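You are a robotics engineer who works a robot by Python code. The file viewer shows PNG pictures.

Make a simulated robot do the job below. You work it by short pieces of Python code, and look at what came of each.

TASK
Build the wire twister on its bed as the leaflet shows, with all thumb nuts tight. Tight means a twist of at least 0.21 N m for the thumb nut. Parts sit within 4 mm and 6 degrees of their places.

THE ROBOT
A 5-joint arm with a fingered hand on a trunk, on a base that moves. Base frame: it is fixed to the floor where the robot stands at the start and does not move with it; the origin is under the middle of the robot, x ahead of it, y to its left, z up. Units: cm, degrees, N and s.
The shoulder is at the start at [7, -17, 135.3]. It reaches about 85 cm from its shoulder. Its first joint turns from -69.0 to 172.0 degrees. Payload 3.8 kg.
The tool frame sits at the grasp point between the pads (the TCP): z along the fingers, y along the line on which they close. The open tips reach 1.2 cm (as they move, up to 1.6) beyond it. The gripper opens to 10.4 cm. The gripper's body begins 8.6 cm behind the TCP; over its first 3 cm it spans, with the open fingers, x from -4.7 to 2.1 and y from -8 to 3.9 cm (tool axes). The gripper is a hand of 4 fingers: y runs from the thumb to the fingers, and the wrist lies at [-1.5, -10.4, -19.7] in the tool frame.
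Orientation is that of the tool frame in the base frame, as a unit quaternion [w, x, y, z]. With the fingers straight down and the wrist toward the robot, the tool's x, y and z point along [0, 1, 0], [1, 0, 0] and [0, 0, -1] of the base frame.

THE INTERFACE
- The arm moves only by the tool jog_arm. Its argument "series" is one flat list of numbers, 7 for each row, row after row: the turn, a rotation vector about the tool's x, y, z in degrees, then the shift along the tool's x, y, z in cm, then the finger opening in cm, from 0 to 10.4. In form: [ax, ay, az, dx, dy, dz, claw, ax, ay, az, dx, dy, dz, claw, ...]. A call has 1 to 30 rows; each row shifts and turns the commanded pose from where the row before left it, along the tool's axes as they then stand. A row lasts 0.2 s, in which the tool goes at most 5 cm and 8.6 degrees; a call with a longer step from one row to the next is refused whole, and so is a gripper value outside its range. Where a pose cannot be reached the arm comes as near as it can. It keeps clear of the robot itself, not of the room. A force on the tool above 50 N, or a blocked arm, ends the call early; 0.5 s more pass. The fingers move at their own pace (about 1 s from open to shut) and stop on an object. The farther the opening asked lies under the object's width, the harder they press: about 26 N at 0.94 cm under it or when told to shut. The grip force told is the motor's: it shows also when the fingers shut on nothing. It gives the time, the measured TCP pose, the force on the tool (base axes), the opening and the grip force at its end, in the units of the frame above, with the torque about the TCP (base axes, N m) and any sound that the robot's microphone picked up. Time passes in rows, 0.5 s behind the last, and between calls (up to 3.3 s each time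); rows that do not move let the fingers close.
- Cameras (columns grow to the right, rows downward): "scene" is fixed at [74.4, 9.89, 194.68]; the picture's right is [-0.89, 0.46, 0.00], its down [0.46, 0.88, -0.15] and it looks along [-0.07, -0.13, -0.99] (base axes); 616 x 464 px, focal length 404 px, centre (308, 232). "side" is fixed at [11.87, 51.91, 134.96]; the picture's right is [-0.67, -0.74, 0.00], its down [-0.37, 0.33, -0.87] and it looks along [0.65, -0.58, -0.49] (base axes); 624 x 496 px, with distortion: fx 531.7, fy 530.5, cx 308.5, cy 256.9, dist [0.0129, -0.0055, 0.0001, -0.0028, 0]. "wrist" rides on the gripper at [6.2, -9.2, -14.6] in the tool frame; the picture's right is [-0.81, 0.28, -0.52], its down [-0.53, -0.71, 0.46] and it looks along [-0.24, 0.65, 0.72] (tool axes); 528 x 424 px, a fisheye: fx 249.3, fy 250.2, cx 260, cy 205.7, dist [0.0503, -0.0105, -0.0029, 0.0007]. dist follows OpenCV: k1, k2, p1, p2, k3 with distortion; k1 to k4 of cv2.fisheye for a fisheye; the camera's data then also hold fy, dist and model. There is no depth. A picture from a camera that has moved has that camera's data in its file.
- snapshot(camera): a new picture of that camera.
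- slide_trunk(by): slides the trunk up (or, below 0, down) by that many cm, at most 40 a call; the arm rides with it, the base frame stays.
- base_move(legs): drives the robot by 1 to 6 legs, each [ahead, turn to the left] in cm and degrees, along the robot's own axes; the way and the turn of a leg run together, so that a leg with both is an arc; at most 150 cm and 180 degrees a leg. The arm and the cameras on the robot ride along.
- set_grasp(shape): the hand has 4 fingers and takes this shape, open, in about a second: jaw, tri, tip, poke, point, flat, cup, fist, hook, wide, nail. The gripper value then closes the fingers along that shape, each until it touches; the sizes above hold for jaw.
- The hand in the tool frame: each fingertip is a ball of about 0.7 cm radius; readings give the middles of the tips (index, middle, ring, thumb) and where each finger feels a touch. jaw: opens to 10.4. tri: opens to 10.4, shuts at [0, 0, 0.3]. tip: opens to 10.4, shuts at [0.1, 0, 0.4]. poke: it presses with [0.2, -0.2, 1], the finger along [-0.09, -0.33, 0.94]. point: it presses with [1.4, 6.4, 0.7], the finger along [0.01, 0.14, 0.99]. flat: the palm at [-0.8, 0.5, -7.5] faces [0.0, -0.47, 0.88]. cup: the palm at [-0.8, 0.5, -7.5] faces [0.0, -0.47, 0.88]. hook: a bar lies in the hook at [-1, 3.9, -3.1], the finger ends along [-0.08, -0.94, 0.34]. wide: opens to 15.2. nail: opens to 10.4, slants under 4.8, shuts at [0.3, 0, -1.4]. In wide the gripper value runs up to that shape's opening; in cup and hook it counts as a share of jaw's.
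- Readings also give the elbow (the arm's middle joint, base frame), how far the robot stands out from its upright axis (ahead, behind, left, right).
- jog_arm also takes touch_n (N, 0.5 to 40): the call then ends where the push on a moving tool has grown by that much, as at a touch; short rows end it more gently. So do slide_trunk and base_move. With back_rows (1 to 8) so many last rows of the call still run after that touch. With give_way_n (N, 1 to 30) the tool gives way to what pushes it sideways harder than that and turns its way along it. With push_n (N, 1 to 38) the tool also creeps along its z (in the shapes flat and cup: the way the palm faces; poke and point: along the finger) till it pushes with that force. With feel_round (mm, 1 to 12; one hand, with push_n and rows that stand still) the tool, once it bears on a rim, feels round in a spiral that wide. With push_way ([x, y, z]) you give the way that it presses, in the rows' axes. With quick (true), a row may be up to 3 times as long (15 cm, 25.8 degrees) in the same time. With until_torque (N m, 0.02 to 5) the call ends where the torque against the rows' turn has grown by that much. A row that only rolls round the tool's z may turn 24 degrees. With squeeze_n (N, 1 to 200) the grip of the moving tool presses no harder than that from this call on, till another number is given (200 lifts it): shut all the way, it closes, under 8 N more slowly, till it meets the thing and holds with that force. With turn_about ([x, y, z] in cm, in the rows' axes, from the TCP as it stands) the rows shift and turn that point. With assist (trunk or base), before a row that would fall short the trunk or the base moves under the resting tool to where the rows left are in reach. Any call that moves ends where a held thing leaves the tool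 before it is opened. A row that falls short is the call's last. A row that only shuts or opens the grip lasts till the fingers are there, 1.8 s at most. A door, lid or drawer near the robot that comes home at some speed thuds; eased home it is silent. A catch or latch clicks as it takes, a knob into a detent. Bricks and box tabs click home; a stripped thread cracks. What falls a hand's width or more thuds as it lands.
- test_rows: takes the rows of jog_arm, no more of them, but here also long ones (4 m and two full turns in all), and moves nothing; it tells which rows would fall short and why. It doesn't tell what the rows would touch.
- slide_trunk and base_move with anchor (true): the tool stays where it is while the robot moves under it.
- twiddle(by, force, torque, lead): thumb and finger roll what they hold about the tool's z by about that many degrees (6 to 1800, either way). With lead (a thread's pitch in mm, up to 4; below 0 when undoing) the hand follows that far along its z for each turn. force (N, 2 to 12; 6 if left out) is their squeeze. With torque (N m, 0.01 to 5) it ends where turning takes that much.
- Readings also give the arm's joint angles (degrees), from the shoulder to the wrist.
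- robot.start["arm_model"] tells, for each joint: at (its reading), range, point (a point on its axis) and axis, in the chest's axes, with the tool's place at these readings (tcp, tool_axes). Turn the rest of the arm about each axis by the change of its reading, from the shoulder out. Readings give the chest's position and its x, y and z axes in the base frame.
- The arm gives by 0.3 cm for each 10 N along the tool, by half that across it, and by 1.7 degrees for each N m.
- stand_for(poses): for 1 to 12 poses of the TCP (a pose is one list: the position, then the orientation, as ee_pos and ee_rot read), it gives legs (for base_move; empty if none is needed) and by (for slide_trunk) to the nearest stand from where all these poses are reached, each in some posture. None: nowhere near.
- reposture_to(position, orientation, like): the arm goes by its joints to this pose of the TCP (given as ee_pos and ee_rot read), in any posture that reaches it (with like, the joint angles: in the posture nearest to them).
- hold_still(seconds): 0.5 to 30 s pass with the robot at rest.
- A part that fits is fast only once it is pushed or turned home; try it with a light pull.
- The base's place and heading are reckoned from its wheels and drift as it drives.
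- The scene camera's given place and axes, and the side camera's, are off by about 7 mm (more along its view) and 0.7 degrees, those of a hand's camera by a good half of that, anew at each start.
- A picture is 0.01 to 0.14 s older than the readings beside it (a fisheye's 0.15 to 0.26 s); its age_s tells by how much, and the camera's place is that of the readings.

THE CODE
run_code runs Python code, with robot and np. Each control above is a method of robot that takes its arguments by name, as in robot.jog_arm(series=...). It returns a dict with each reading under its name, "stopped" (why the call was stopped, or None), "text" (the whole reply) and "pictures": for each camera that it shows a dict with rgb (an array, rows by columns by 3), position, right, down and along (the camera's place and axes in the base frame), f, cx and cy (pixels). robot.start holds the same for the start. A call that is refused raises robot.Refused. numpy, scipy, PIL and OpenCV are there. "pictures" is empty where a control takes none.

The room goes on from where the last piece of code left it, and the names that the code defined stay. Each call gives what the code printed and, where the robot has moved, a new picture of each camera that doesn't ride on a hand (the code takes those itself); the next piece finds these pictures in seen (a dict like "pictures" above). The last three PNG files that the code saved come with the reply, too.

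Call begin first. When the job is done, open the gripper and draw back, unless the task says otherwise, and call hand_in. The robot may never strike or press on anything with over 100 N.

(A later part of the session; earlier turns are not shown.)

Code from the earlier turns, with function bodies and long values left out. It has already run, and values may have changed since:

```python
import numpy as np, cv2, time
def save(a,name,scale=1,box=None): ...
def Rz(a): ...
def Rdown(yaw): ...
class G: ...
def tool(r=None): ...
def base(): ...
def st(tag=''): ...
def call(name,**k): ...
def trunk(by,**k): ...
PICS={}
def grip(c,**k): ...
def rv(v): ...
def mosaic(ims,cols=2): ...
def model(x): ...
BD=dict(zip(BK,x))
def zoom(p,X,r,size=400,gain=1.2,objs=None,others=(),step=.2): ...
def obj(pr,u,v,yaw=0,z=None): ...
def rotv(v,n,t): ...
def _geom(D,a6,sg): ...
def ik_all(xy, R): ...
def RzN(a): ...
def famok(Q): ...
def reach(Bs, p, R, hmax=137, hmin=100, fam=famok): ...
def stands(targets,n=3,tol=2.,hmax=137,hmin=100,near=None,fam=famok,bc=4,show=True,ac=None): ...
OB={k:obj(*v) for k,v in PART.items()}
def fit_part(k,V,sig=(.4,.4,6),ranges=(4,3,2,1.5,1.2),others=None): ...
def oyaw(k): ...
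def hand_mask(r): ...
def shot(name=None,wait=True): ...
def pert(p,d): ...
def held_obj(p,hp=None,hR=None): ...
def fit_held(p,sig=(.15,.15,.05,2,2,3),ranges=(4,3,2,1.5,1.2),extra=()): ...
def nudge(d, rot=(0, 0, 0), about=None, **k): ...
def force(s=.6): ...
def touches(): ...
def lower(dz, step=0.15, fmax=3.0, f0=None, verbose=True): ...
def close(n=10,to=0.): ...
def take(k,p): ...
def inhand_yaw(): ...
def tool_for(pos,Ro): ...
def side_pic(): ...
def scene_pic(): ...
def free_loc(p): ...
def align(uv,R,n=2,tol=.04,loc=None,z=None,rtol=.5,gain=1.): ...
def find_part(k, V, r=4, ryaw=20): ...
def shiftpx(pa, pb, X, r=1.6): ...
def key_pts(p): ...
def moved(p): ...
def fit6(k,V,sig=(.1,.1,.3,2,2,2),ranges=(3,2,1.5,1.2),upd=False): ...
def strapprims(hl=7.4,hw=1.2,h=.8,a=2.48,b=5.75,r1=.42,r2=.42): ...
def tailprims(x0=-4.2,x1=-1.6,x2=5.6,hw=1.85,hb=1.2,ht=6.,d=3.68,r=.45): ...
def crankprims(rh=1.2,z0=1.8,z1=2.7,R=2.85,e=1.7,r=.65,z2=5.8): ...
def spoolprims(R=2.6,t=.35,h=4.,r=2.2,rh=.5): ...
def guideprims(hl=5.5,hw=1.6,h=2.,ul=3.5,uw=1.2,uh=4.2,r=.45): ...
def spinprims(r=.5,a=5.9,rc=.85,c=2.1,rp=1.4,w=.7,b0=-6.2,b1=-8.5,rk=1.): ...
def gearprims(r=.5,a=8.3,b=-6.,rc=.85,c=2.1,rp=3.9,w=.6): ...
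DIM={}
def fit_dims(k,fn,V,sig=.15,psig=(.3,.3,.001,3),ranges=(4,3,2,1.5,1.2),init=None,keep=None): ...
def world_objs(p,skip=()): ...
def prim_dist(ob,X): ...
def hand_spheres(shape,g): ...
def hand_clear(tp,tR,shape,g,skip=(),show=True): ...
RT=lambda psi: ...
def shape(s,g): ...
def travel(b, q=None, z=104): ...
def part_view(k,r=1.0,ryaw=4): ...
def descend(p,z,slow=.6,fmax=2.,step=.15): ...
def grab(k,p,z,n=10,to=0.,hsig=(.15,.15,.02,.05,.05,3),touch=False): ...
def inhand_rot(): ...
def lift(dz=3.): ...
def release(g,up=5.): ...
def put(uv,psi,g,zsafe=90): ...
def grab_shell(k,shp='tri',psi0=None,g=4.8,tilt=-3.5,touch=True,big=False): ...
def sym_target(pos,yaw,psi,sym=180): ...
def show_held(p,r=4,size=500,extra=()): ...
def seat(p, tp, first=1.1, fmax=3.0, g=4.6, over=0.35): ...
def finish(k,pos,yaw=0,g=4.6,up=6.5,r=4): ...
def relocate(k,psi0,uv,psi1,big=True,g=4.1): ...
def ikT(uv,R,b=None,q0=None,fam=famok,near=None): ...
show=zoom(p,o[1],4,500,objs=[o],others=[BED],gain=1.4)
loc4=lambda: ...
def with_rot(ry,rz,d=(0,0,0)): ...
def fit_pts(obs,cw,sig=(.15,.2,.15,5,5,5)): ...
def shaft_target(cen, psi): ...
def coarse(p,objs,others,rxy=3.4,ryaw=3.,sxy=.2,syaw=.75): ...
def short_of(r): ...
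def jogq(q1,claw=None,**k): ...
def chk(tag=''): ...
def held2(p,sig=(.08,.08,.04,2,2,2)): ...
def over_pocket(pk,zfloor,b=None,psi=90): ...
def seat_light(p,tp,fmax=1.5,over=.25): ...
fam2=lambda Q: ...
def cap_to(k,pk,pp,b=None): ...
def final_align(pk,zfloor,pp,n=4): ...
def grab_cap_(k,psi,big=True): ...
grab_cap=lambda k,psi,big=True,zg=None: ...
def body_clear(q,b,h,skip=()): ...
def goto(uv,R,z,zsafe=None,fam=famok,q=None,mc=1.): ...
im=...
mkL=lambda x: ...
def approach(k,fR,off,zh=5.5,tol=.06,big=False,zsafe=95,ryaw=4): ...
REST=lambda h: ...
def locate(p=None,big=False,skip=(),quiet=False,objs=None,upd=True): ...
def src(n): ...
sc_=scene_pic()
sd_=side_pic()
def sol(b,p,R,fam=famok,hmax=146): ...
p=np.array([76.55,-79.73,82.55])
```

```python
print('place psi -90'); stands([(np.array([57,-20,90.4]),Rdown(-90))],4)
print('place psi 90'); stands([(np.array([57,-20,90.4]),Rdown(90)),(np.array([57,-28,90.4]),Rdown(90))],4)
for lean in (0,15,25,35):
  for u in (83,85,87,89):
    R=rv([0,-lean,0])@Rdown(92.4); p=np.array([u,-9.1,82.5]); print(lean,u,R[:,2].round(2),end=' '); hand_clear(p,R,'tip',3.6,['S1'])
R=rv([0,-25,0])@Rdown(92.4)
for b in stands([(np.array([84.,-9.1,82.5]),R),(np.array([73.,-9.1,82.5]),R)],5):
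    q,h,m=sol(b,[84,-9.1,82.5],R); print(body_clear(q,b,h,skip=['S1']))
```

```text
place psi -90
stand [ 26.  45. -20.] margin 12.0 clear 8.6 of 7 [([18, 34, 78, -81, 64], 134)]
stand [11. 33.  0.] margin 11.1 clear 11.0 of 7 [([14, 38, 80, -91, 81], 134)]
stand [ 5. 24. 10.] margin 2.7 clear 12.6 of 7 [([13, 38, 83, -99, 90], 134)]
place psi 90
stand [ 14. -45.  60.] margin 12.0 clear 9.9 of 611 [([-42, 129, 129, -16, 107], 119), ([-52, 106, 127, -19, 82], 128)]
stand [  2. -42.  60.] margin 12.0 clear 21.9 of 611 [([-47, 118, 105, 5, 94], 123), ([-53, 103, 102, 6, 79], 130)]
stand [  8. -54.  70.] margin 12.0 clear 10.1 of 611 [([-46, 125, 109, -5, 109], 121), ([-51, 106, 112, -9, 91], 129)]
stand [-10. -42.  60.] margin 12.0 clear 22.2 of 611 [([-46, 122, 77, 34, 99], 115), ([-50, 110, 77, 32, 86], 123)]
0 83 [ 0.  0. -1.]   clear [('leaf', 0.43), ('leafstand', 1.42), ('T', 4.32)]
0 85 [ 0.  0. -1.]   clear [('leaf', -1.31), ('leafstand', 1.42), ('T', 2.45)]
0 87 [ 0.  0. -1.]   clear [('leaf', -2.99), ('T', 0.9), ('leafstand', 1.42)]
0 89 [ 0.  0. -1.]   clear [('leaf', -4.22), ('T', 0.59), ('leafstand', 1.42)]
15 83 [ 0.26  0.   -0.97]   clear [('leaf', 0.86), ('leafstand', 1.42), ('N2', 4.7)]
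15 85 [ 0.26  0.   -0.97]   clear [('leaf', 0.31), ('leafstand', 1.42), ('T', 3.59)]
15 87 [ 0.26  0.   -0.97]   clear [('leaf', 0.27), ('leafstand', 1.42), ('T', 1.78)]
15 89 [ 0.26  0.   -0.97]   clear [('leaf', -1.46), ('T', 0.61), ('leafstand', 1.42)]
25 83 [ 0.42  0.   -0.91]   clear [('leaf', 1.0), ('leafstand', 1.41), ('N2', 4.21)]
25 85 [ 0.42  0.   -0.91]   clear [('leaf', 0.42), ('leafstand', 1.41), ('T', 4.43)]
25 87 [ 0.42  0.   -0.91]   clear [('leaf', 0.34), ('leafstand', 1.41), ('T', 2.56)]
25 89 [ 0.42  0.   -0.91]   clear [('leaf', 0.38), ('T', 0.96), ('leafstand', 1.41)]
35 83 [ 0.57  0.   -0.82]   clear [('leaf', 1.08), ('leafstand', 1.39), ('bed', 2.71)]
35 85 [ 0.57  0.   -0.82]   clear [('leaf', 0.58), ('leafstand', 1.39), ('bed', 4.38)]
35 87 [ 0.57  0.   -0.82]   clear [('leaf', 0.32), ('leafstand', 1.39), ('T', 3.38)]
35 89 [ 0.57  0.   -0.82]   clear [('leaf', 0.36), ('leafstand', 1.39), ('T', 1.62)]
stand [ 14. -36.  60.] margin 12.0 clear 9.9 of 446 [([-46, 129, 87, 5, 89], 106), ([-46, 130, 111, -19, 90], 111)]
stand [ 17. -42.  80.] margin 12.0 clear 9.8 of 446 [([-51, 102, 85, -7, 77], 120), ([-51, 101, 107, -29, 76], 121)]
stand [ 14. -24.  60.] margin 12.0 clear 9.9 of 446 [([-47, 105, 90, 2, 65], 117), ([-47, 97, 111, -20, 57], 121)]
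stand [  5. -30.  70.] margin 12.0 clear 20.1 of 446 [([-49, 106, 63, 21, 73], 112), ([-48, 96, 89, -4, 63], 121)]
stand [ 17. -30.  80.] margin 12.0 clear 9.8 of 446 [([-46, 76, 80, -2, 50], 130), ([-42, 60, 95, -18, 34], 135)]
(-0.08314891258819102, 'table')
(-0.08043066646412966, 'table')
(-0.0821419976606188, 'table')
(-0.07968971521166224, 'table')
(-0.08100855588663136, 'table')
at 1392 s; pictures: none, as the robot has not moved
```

```python
for v in (-20,-27.96):
  for u in (57,56.3,55.6):
    for g in (2.3,3.0):
      print(v,u,g,end=''); hand_clear(np.array([u,v,90.45]),Rdown(90),'tri',g,['U1','U2','U3','U4'])
RL=rv([0,-25,0])@Rdown(92.4)
T_=[(np.array([83.3,-9.1,82.5]),RL),(np.array([73.,-9.1,82.5]),RL),(np.array([78.,-9.1,82.5]),Rdown(92)),(np.array([56.,-20,90.4]),Rdown(90)),(np.array([56.,-28,90.4]),Rdown(90))]
stands(T_,5,hmax=134)
```

```text
-20 57 2.3  clear [('SH2', 0.16), ('bed', 0.33), ('L3', 1.5)]
-20 57 3.0  clear [('SH2', -0.16), ('bed', 0.58), ('SH1', 1.44)]
-20 56.3 2.3  clear [('bed', 0.33), ('SH2', 0.37), ('SH1', 1.19)]
-20 56.3 3.0  clear [('SH2', 0.09), ('bed', 0.58), ('SH1', 1.03)]
-20 55.6 2.3  clear [('bed', 0.33), ('SH2', 0.68), ('SH1', 0.93)]
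-20 55.6 3.0  clear [('SH2', 0.41), ('bed', 0.58), ('SH1', 0.74)]
-27.96 57 2.3  clear [('SH2', -0.19), ('bed', 0.33), ('SH1', 1.2)]
-27.96 57 3.0  clear [('SH2', -0.5), ('bed', 0.57), ('SH1', 1.0)]
-27.96 56.3 2.3  clear [('SH2', -0.02), ('bed', 0.33), ('SH1', 0.85)]
-27.96 56.3 3.0  clear [('SH2', -0.3), ('bed', 0.57), ('SH1', 0.74)]
-27.96 55.6 2.3  clear [('SH2', 0.23), ('bed', 0.33), ('SH1', 0.67)]
-27.96 55.6 3.0  clear [('SH2', -0.02), ('bed', 0.57), ('SH1', 0.62)]
stand [ 17. -54.  80.] margin 6.7 clear 9.8 of 5 [([-57, 125, 75, 0, 101], 112), ([-59, 131, 95, -21, 107], 116), ([-49, 123, 70, 29, 114], 107), ([-51, 111, 125, -28, 103], 127), ([-54, 86, 125, -29, 78], 133)]
at 1392 s; pictures: none, as the robot has not moved
```

```python
bs=stands(T_[:3],4,hmax=134)
for b in bs: print([ (None if s[0] is None else (s[0].round().tolist(),int(s[1]),int(s[2]))) for s in [sol(b,*t) for t in T_[3:]]])
```

```text
stand [ 17. -42.  70.] margin 12.0 clear 8.1 of 274 [([-51, 121, 90, -6, 88], 113), ([-51, 125, 111, -27, 92], 115), ([-47, 120, 84, 21, 103], 111)]
stand [ 14. -30.  60.] margin 12.0 clear 9.9 of 274 [([-46, 117, 92, 0, 77], 112), ([-47, 114, 113, -22, 74], 115), ([-47, 119, 84, 27, 94], 111)]
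stand [ 17. -42.  90.] margin 12.0 clear 12.0 of 274 [([-48, 82, 77, -6, 64], 127), ([-45, 74, 96, -25, 56], 130), ([-53, 87, 71, 20, 86], 126)]
stand [ 11. -33.  80.] margin 12.0 clear 15.8 of 274 [([-48, 87, 72, 6, 62], 124), ([-46, 77, 91, -14, 51], 129), ([-53, 93, 65, 32, 83], 122)]
[([-53.0, 98.0, 132.0, -30.0, 82.0], 129, 12), ([-58.0, 74.0, 124.0, -21.0, 58.0], 136, 7)]
[([-58.0, 87.0, 123.0, -16.0, 63.0], 134, 8), ([-62.0, 73.0, 112.0, -4.0, 48.0], 140, 3)]
[([-53.0, 53.0, 105.0, -15.0, 53.0], 145, 12), None]
[([-57.0, 60.0, 98.0, -2.0, 52.0], 145, 9), None]
at 1392 s; pictures: none, as the robot has not moved
```

```python
b=np.array([14,-37,64.]); print([ (None if s[0] is None else (s[0].round().tolist(),int(s[1]),int(s[2]))) for s in [sol(b,*t) for t in T_]])
travel(b,z=102); p=locate(big=True); print(base())
shape('tip',3.6)
RL=rv([0,-25,0])@Rdown(92.4)
print(goto((79,-8.5),RL,93,zsafe=97)); p=locate(big=True); p=part_view('S1'); st()
save(mosaic([zoom(c,OB['S1'][1],9,700,objs=[OB['S1']]) for c in (p,side_pic())]),'a.png')
```

```text
[([-48.0, 123.0, 88.0, 1.0, 86.0], 110, 17), ([-48.0, 124.0, 110.0, -21.0, 87.0], 113, 17), ([-45.0, 123.0, 81.0, 29.0, 102.0], 107, 20), ([-54.0, 97.0, 127.0, -21.0, 76.0], 131, 11), ([-59.0, 78.0, 118.0, -12.0, 56.0], 137, 6)]
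  drove to [ 14.  -36.7  64. ]
  loc d [-0.14 -0.19 -0.26  0.12 -0.2   0.23] sd [0.01 0.01 0.03] inl 0.84 n 870
[ 13.93 -36.98  64.23]
(6.334572215518855, 'leaf')
  loc d [ 0.03 -0.03 -0.   -0.25 -0.08 -0.13] sd [0.01 0.01 0.03] inl 0.94 n 642
  found S1 [89.04 -8.93 81.45] yaw 2.4 inl 0.98 n 154
 p [79.02 -8.48 92.99] yaw 92.1 tilt [24.  -0.3] base [ 14.2 -36.8  64.2] h 123.1 q [-49 124  97  -8  87] F [ 1.1 -1.  -0.5] M [0.02 0.   0.02] gap 3.64 grip 0.0 {'mean force': [0.13, -0.11, 0.14]}
at 1406 s; pictures: scene, side, a.png
```

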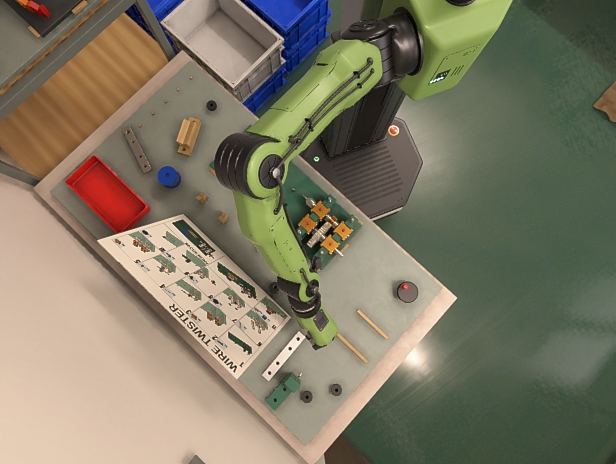

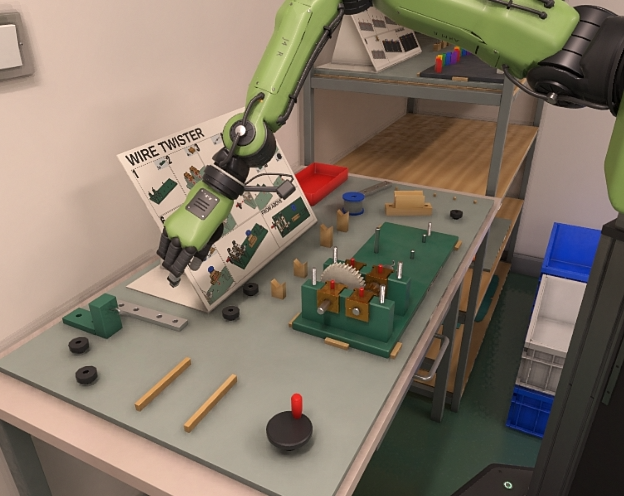

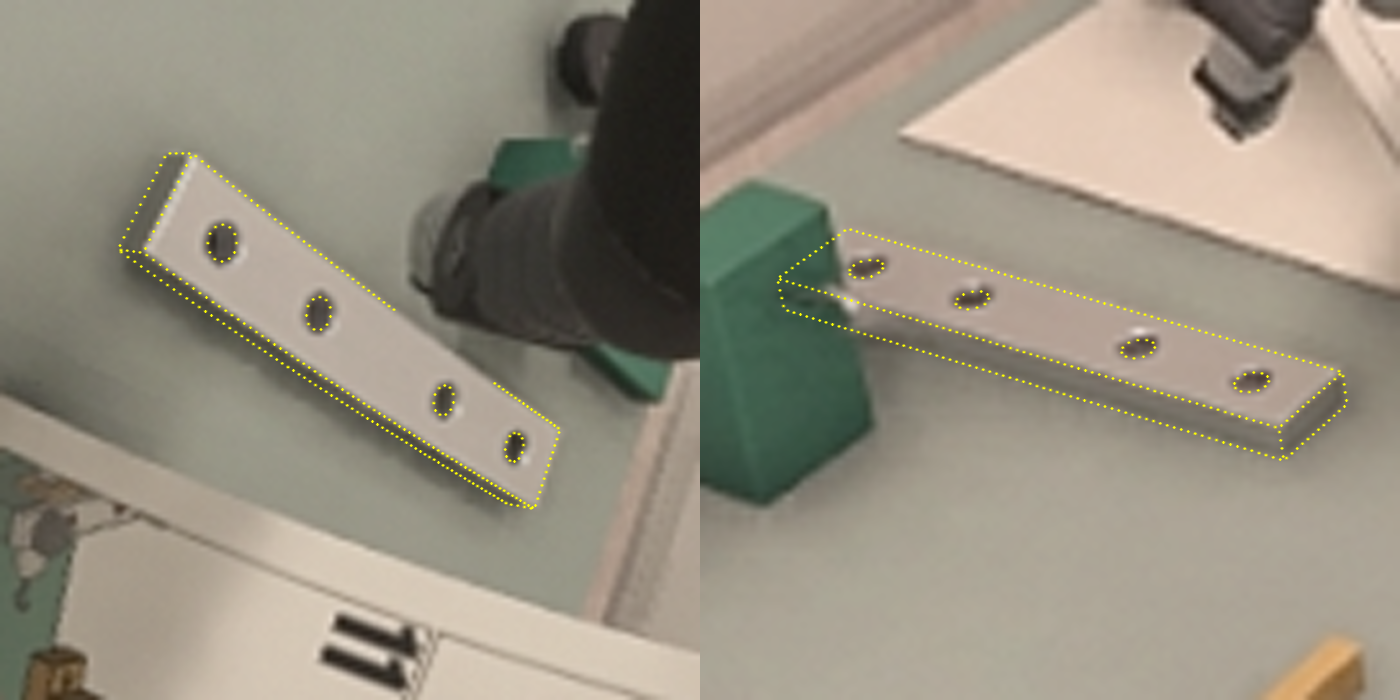

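```python
o=OB['S1']; RL=Rz(oyaw('S1'))@rv([0,-25,0])@Rdown(90); tp=o[1]+o[2]@[-6.1,0,1.1]
hand_clear(tp,RL,'tip',3.6,['S1'])
print(goto(tp,RL,87,zsafe=90)); p=align(tp,RL,4,tol=.06); p=part_view('S1'); o=OB['S1']; tp=o[1]+o[2]@[-6.1,0,1.1]; p=align(tp,RL,3,tol=.06)
G.f0=np.zeros(3); d,f=descend(p,82.3,.8,1.3,.1); st()
p=locate(quiet=True,skip=['S1']); save(mosaic([zoom(c,tp,5,600,objs=[OB['S1']]) for c in (p,side_pic())]),'a.png')
```

```text
clear [('leaf', 0.88), ('leafstand', 1.33), ('N2', 4.12)]
(1.4200226409203922, 'leaf')
  align (-0.12 0.08) (0.02 -0.07) (-0.02 0.06) rot [-0.26  0.13 -0.22] z 87.03 inl 0.88
  found S1 [89.05 -9.22 81.45] yaw -0.1 inl 0.69 n 81
  align (-0.01 0.04) rot [-0.25  0.16 -0.24] z 87.02 inl 0.86
  lower 0.20:0.1 0.30:-0.0 0.40:-0.3 0.50:-0.1 0.60:-0.2 0.70:0.1 0.80:3.1 f [-1.  -0.4  3.1] z 82.39
 p [82.96 -9.16 82.39] yaw 92.6 tilt [24.5  1.2] base [ 13.9 -37.   64.3] h 110.4 q [-47 121  89   0  84] F [-0.5 -0.4  2.8] M [-0.04  0.05 -0.04] gap 3.63 grip 0.0 {'mean force': [-0.84, -0.71, 3.06], 'touch': [[0.24, 2.77, 1.21], None, None, [0.31, -3.03, 1.17]]}
at 1425 s; pictures: scene, side, a.png
```

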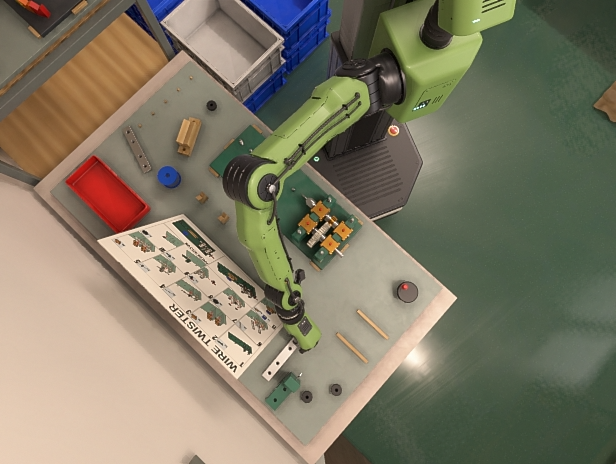

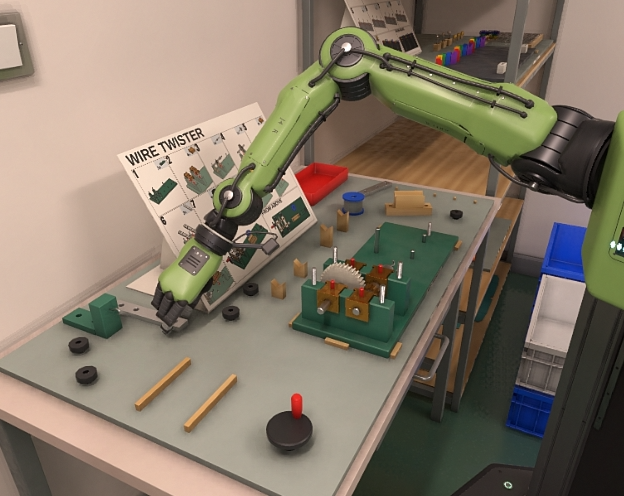

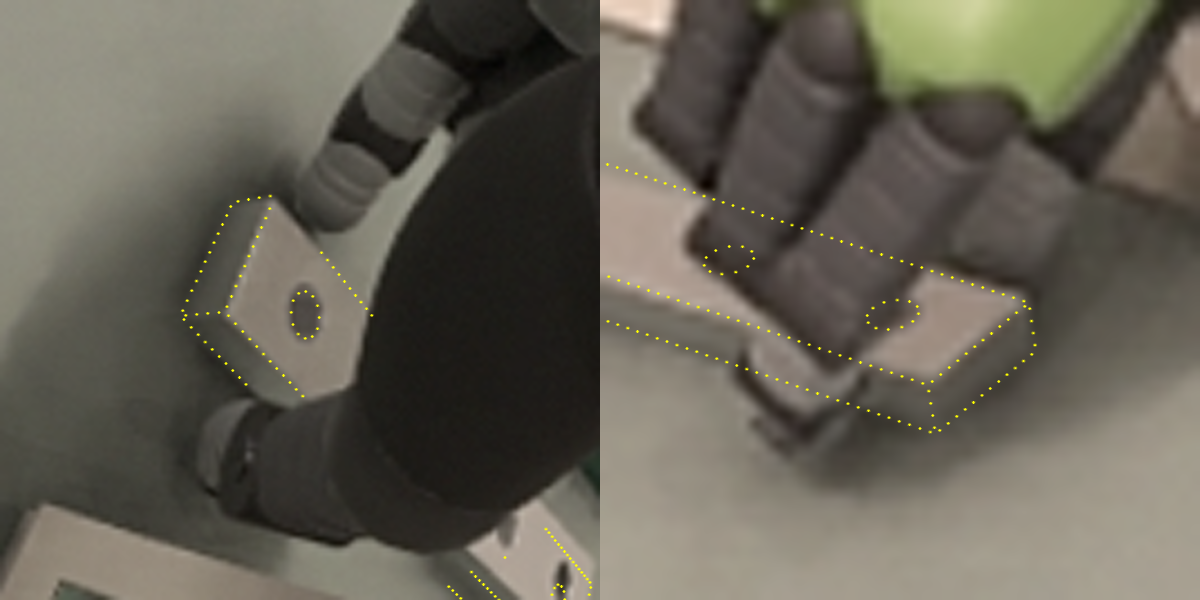

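```python
OB['S1']=obj(OB['S1'][0],89.04,-8.97,2.4)
trunk(.1); close(8); trunk(.4); print(force(1.),touches(),G.r['finger_gap'])
assert G.r.get('touch') and G.r['finger_gap']>1.5
for i in range(7):
    dz=nudge([-1.5,-.03,0]); f=force(.5); print(tool()[0].round(2),round(dz,2),f.round(1),G.r['finger_gap'],touches())
    if G.r['finger_gap']<1.5 or np.abs(f).max()>5: break
save(mosaic([zoom(c,tool()[0]+[5,0,-1],9,600) for c in (shot(),side_pic())]),'a.png')
```

```text
closed gap 2.28 grip 3.6 F [-0.2  0.2  0.4] {'touch': [[-0.02, 1.22, 0.27], None, None, [-0.02, -1.47, 0.47]]} [[-0.03, 1.81, 0.4], [-0.83, -0.39, -5.46], [-2.44, -0.57, -6.24], [-0.01, -1.78, 0.25]]
[-0.09 -0.09 -0.41] {'touch': [[0.02, 1.21, 0.29], None, None, [0.05, -1.19, 0.27]]} 2.29
[81.53 -9.32 82.74] 0.84 [ 0.2  0.5 -0.7] 2.29 {'touch': [[0.0, 1.17, 0.3], None, None, [-0.06, -1.2, 0.3]]}
[80.04 -9.28 82.82] 0.7 [-0.3 -0.4 -0.3] 2.29 {'touch': [[0.0, 1.23, 0.37], None, None, [-0.02, -1.2, 0.32]]}
[78.53 -9.4  82.81] 0.57 [-0.4 -0.1 -0.3] 2.29 {'touch': [[-0.08, 1.18, 0.3], None, None, [-0.07, -1.17, 0.32]]}
[76.99 -9.25 82.83] 0.46 [-0.4  0.5 -0.4] 2.33 {'touch': [[-0.01, 1.21, 0.27], None, None, [0.02, -1.22, 0.39]]}
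[75.59 -9.37 82.73] 0.35 [-0.2 -0.3 -0.3] 2.33 {'touch': [[-0.02, 1.2, 0.28], None, None, [-0.02, -1.28, 0.28]]}
[74.03 -9.42 82.84] 0.24 [ 0.2 -0.2 -0.3] 2.33 {'touch': [[-0.02, 1.19, 0.27], None, None, [-0.03, -1.15, 0.29]]}
[72.53 -9.37 82.73] 0.14 [ 0.1 -0.3 -0.7] 2.33 {'touch': [[0.0, 1.19, 0.3], None, None, [-0.04, -1.18, 0.26]]}
at 1445 s; pictures: scene, side, a.png
```

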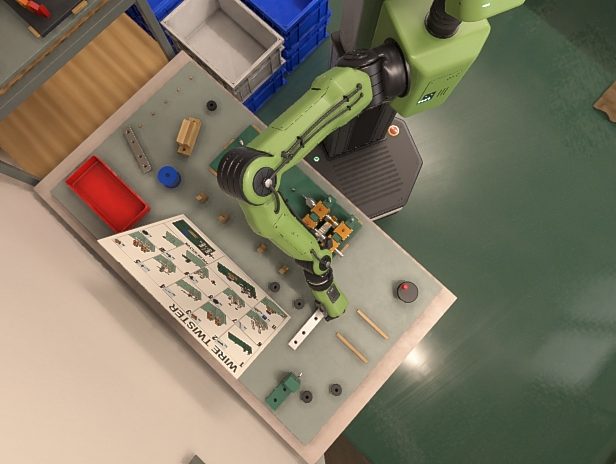

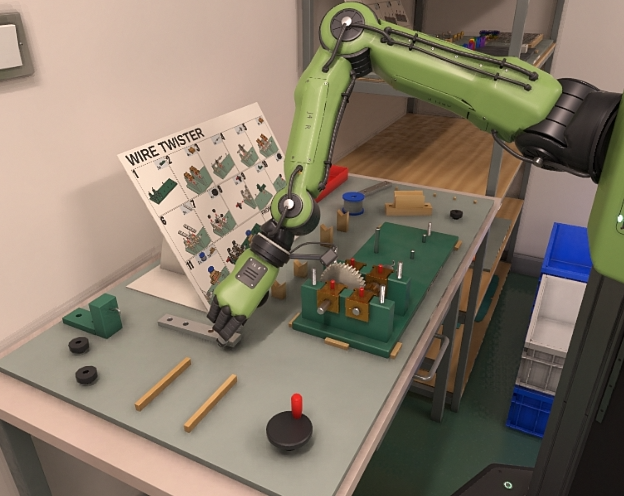

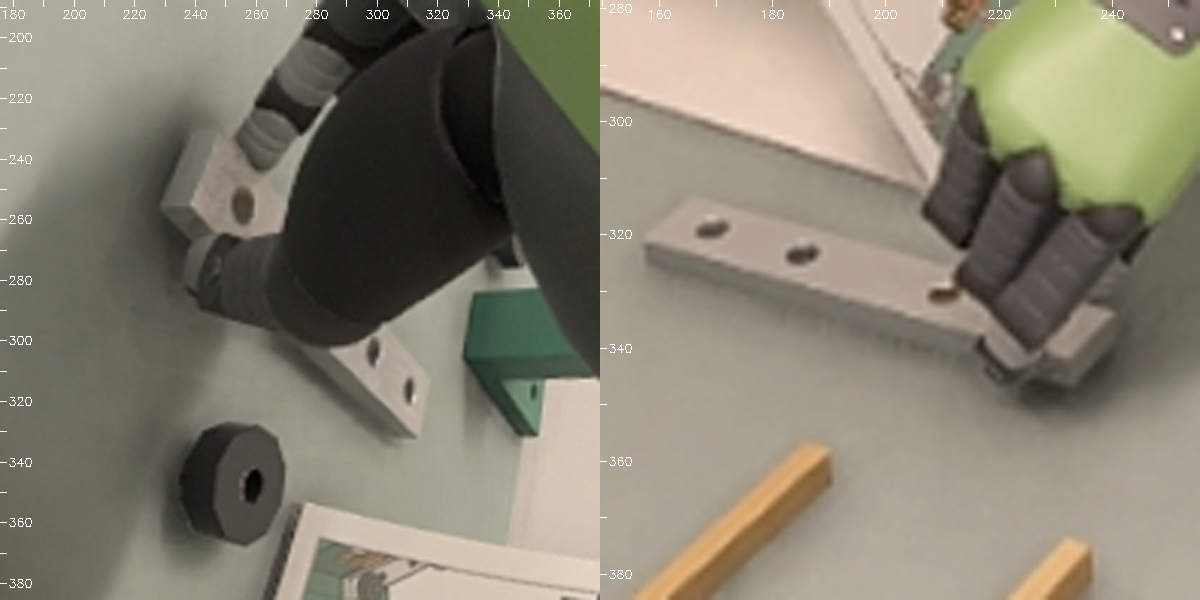

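```python
trunk(-.22); call('jog_arm',series=[0,0,0,0,0,0,G.claw],squeeze_n=3); grip(3.6); print(touches()); trunk(1); trunk(8)
OB['S1']=obj(OB['S1'][0],78.6,-9.2,2.4); p=locate(skip=['S1']); find_part('S1',[p,side_pic()],1.5,4)
shape('tri',3.6)
fR=lambda:Rdown(90+oyaw('S1'))
o=OB['S1']; tp=o[1]+o[2]@[-1.4,0,1.1]; hand_clear(tp,fR(),'tri',3.6,['S1'])
print(goto(tp,fR(),88,zsafe=90)); p=locate(skip=['S1']); find_part('S1',[p,side_pic()],.5,0); fit_part('S1',[p,side_pic()]); print(OB['S1'][1],oyaw('S1'))
o=OB['S1']; tp=o[1]+o[2]@[-1.4,0,1.1]; p=align(tp,fR(),4,tol=.06)
save(mosaic([zoom(c,OB['S1'][1],9,700,objs=[OB['S1']]) for c in (p,side_pic())]),'a.png')
```

```text
{}
  loc d [ 0.05 -0.01 -0.04 -0.02 -0.05  0.1 ] sd [0.01 0.01 0.02] inl 0.91 n 590
  found S1 [78.54 -9.35 81.45] yaw 2.3 inl 0.88 n 220
  clear [('N2', 0.76), ('R1', 2.95), ('leaf', 3.27)]
(4.3101056918859, 'N2')
  loc d [-0.01 -0.06  0.02 -0.18 -0.08  0.1 ] sd [0.01 0.01 0.02] inl 0.90 n 508
  found S1 [78.6  -9.34 81.45] yaw 2.3 inl 0.81 n 188
[78.6  -9.35 81.45] 2.200718157858371
  align (0.14 -0.03) (-0.03 -0.03) rot [-0.11 -0.13  0.39] z 88.20 inl 0.88
at 1459 s; pictures: scene, side, a.png
```

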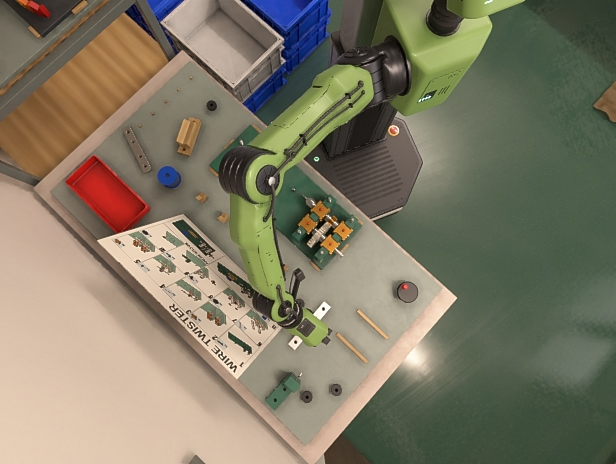

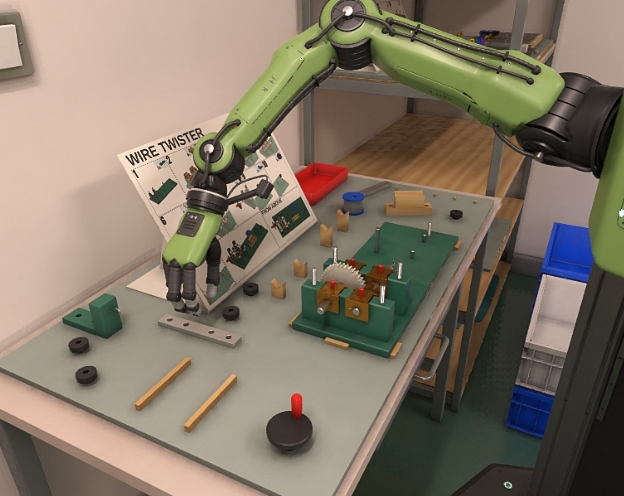

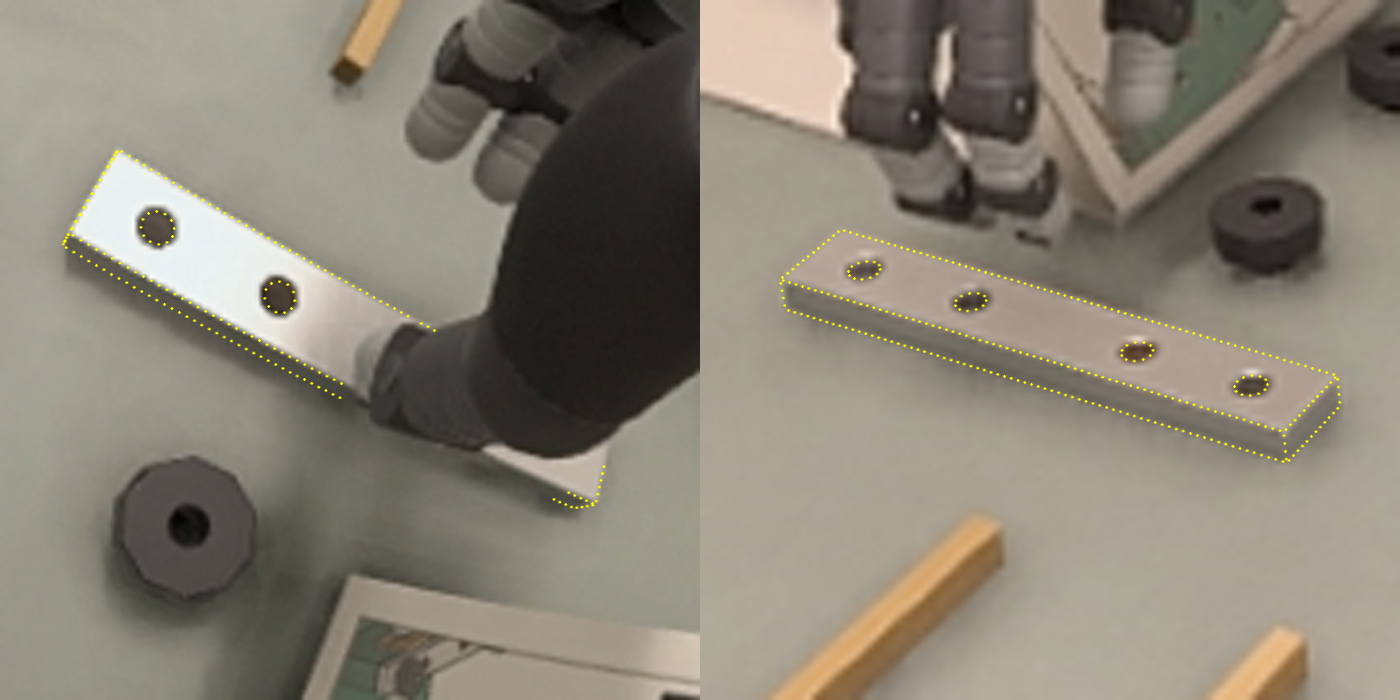

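```python
G.f0=np.zeros(3); d,f=descend(p,82.3,.7,1.3,.1); print(touches()); trunk(.1)
p=locate(quiet=True,skip=['S1']); close(14); take('S1',p); p1=locate(quiet=True); held2(p1,(.15,.15,.02,.05,.05,2)); print(G.hp,inhand_rot())
lift(3); p=locate(quiet=True); held2(p,(.1,.1,.05,3,2,2)); print(G.hp,inhand_rot()); show_held(p,9,700)
```

```text
lower 0.10:0.2 0.20:0.5 0.30:0.1 0.40:-0.3 0.50:0.3 0.60:2.8 f [-0.6  0.6  2.8] z 82.38
{'touch': [None, None, None, [0.39, -2.92, 1.21]]}
  closed gap 1.79 grip 14.0 F [-0.2  0.1  0.3] {'touch': [[0.9, 1.05, 0.43], [-0.91, 1.14, 0.4], None, [0.04, -1.32, 0.3]]} [[0.94, 1.47, 0.34], [-0.89, 1.6, 0.43], [-2.46, -0.54, -6.5], [-0.05, -1.68, 0.34]]
  held d [ 0.04 -0.11  0.01  0.01 -0.   -0.39] sd [0.01 0.01 0.01 0.05 0.05 0.09] inl 0.82 n 195
[-1.34 -0.1   1.08] [-0.  0.  1.]
  lifted, load [ 0.2  0.3 -0.3] gap 1.78 {'touch': [[0.91, 1.08, 0.4], [-0.91, 1.07, 0.47], None, [-0.01, -1.31, 0.3]]}
  held d [ 0.01 -0.09 -0.03  2.64  0.57  0.19] sd [0.01 0.02 0.02 0.52 0.18 0.12] inl 0.82 n 185
[-1.33 -0.19  1.06] [-2.7  0.6  0.8]
at 1477 s; pictures: scene, side, a.png
```

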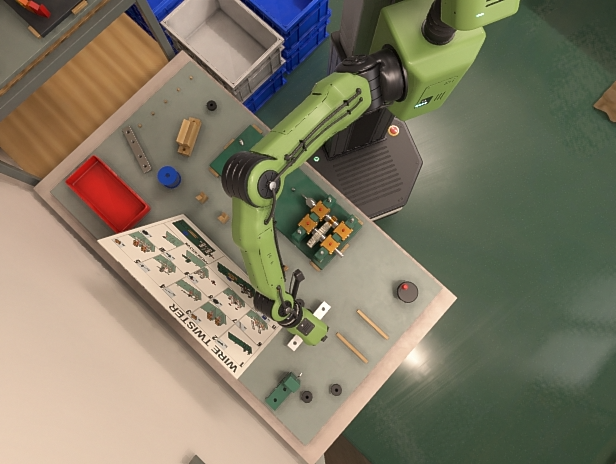

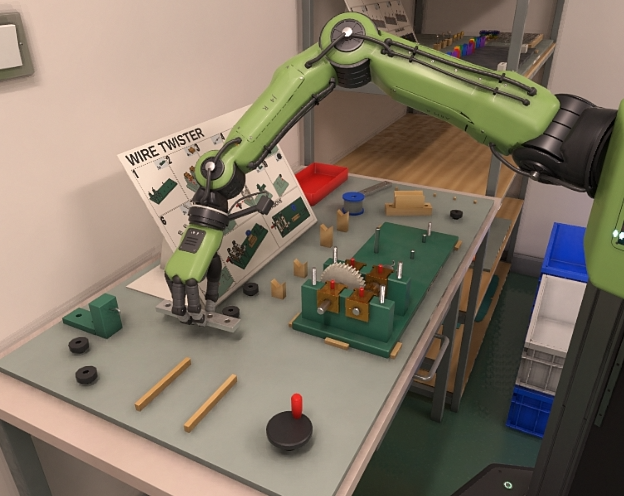

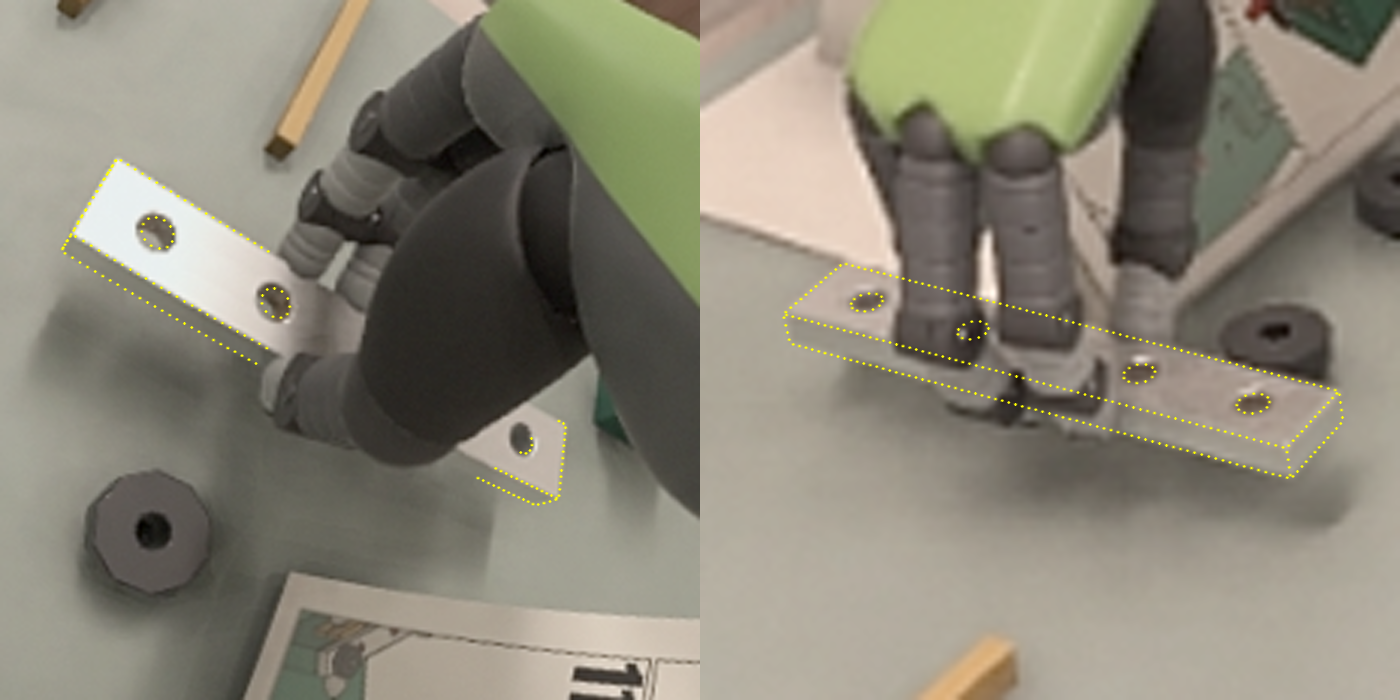

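```python
def strap_over(v,psi=90,zb=92.85):
    tp,tR=sym_target((57,v,zb+2.5),0,psi); print(goto(tp,tR,tp[2]+1,zsafe=96.5)); p=locate(big=True); held2(p,(.06,.06,.04,2,1,1)); 
    tp,tR=sym_target((57,v,zb),0,psi); p=align(tp,tR,3,tol=.1); trunk(tp[2]-p['tool'][0][2],touch_n=3); chk()
    return strap_fine(v,psi,zb)
def strap_fine(v,psi=90,zb=92.85,n=5):
    for i in range(n):
        p=locate(quiet=True); held2(p,(.05,.05,.03,1,.5,.5)); ho=held_obj(p); e=[(ho[1]+ho[2]@[s*5.76,0,0]) for s in (-1,1)]; e.sort(key=lambda a:a[0]); e=np.array(e)-[[51.24,v,0],[62.76,v,0]]; print('  holes off',e.round(2).tolist())
        if np.abs(e[:,:2]).max()<.05 or i==n-1: return p
        tp,tR=sym_target((57,v,zb),0,psi); p=align(tp,tR,4,tol=.035,z=tp[2],rtol=.35,gain=.8)
p=strap_over(-20); show_held(p,8,750)
```

```text
fell short (1.2, 0.0, "row 8 (row 8: the arm can't take that pose from this posture; short by 1.2 cm and 0.0 degrees)")
(3.0924591414676543, 'bed')
  loc d [-0.    0.02 -0.16  0.15 -0.2  -0.13] sd [0.01 0.01 0.03] inl 0.84 n 821
  held d [ 0.   -0.04 -0.01 -1.74  0.    0.04] sd [0.01 0.02 0.02 0.5  0.22 0.13] inl 0.90 n 204
  align (-0.20 -0.12) (-0.04 0.04) rot [ 0.25  0.3  -0.22] z 97.34 inl 0.84
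  held d [-0.05 -0.01 -0.02  0.    0.32 -0.22] sd [0.01 0.01 0.02 0.48 0.2  0.12] inl 0.85 n 187
  holes off [[0.06, -0.08, 92.86], [0.06, 0.01, 92.85]]
  align (-0.06 0.05) (-0.03 -0.05) (0.02 0.07) (-0.06 -0.01) (-0.05 -0.01) rot [-0.1   0.23  0.08] z 93.83 inl 0.80
  held d [ 0.04  0.   -0.    0.14  0.03  0.1 ] sd [0.01 0.01 0.02 0.46 0.18 0.11] inl 0.85 n 203
  holes off [[0.02, 0.03, 92.81], [0.02, -0.0, 92.85]]
at 1497 s; pictures: scene, side, a.png
```

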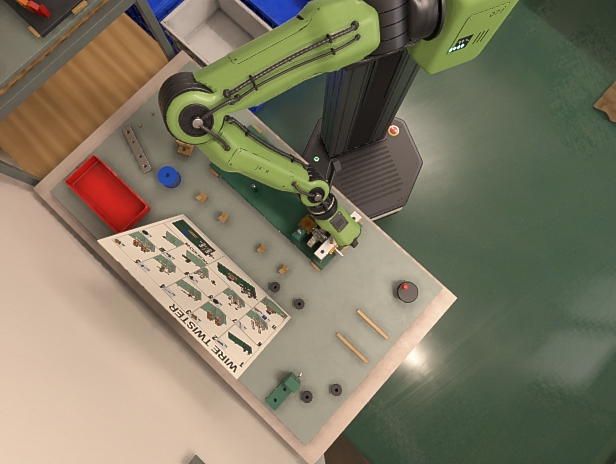

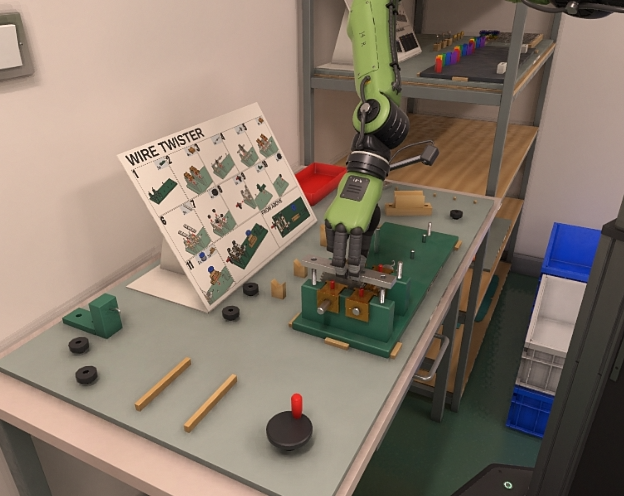

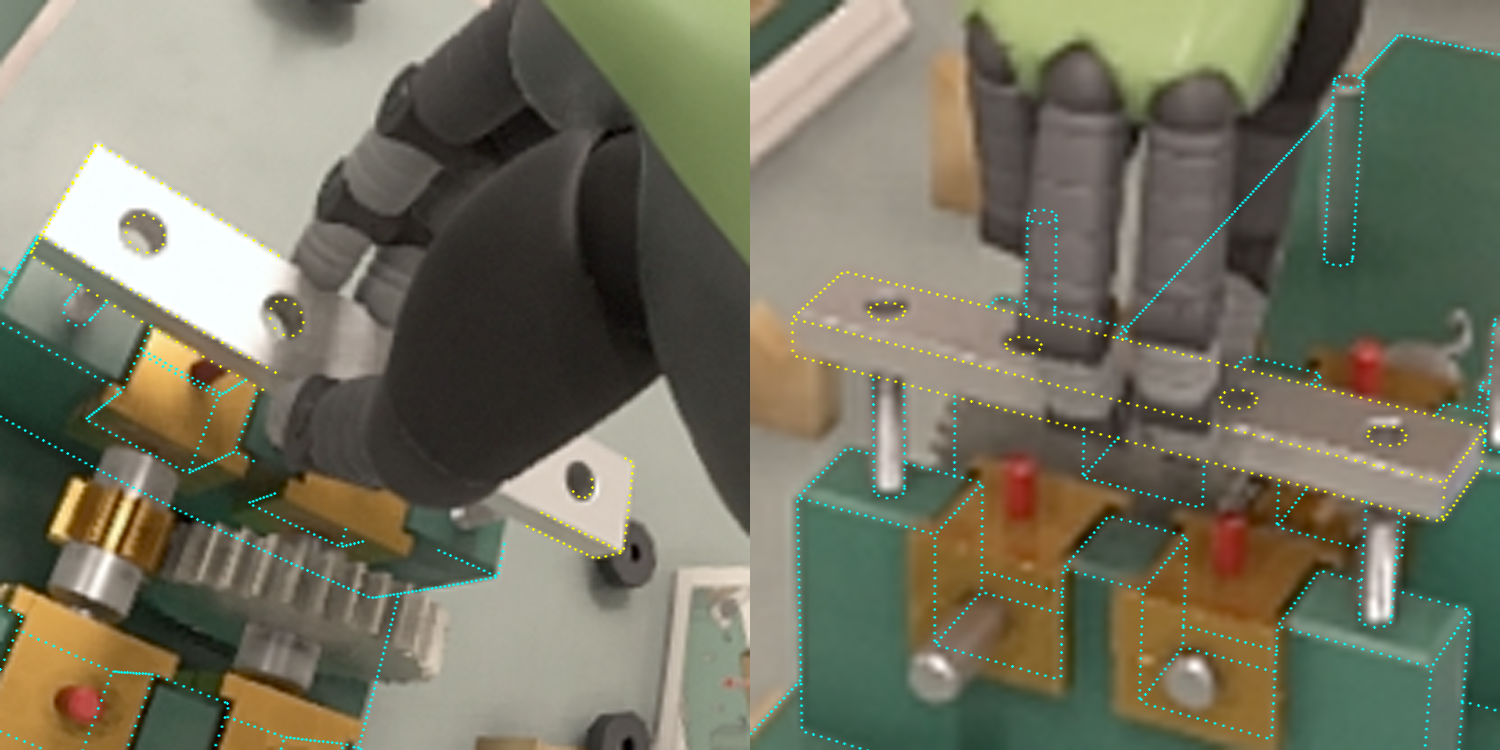

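```python
G.f0=force(2.); print(G.f0)
d,f=lower(1.5,.15,1.2,f0=G.f0); p=locate(quiet=True); held2(p,(.05,.05,.03,1,1.5,.5)); print(held_obj(p)[1],inhand_rot(),touches()); show_held(p,8,750)
```

```text
[-0.02 -0.13 -0.99]
  lower 0.60:-0.1 0.75:0.1 0.90:0.3 1.05:-0.0 1.20:0.3 1.35:0.1 1.50:0.2 f [0.2 0.1 0.2] z 92.50
  held d [-0.03  0.01  0.02  0.7   0.6  -0.7 ] sd [0.01 0.01 0.02 0.45 0.17 0.11] inl 0.88 n 203
[ 56.96 -19.96  91.27] [-1.8  1.6  1.5] {'touch': [[0.9, 0.99, 0.38], [-0.95, 1.09, 0.42], None, [0.04, -1.47, 0.29]]}
at 1510 s; pictures: scene, side, a.png
```

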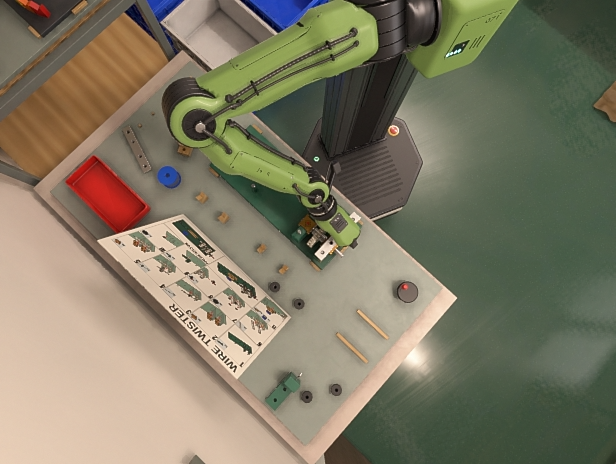

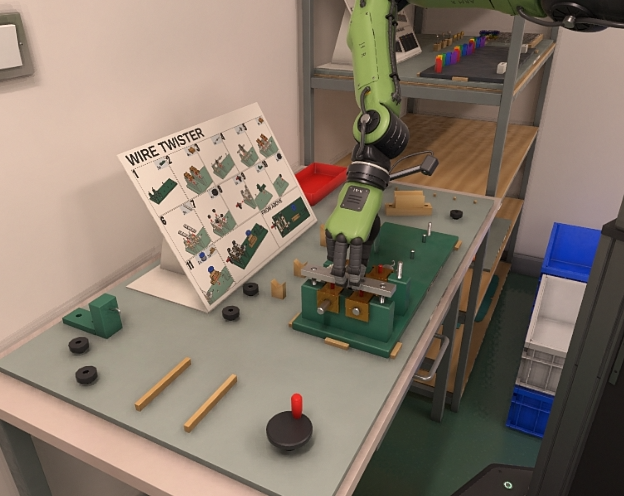

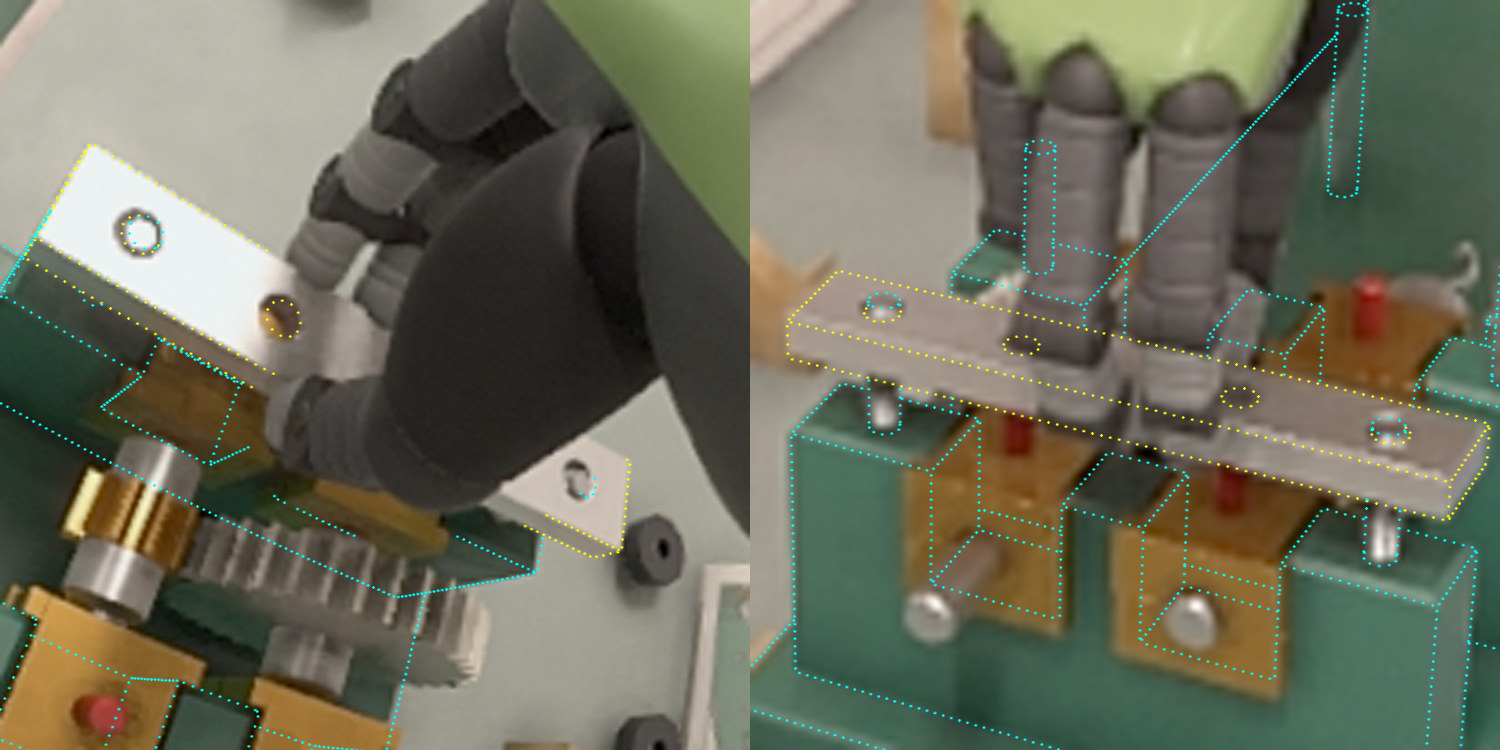

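```python
d,f=lower(2.25,.15,2.5,f0=G.f0); p=locate(quiet=True); held2(p,(.05,.05,.05,1,1.5,.5)); print(d,held_obj(p)[1],inhand_rot(),touches()); show_held(p,8,750)
```

```text
lower 1.20:0.1 1.35:0.2 1.50:0.1 1.65:0.4 1.80:0.4 1.95:1.2 2.10:5.1 f [ 0.7 -0.6  5.1] z 90.57
  held d [ 0.    0.02  0.02  0.3  -0.78  0.36] sd [0.01 0.01 0.01 0.47 0.14 0.09] inl 0.89 n 223
2.0999999999999996 [ 56.98 -19.86  89.34] [-2.1  0.8  1.2] {'touch': [[0.88, 1.0, 0.32], [-0.94, 0.98, 0.27], None, [-0.05, -1.41, 0.31]]}
at 1526 s; pictures: scene, side, a.png
```

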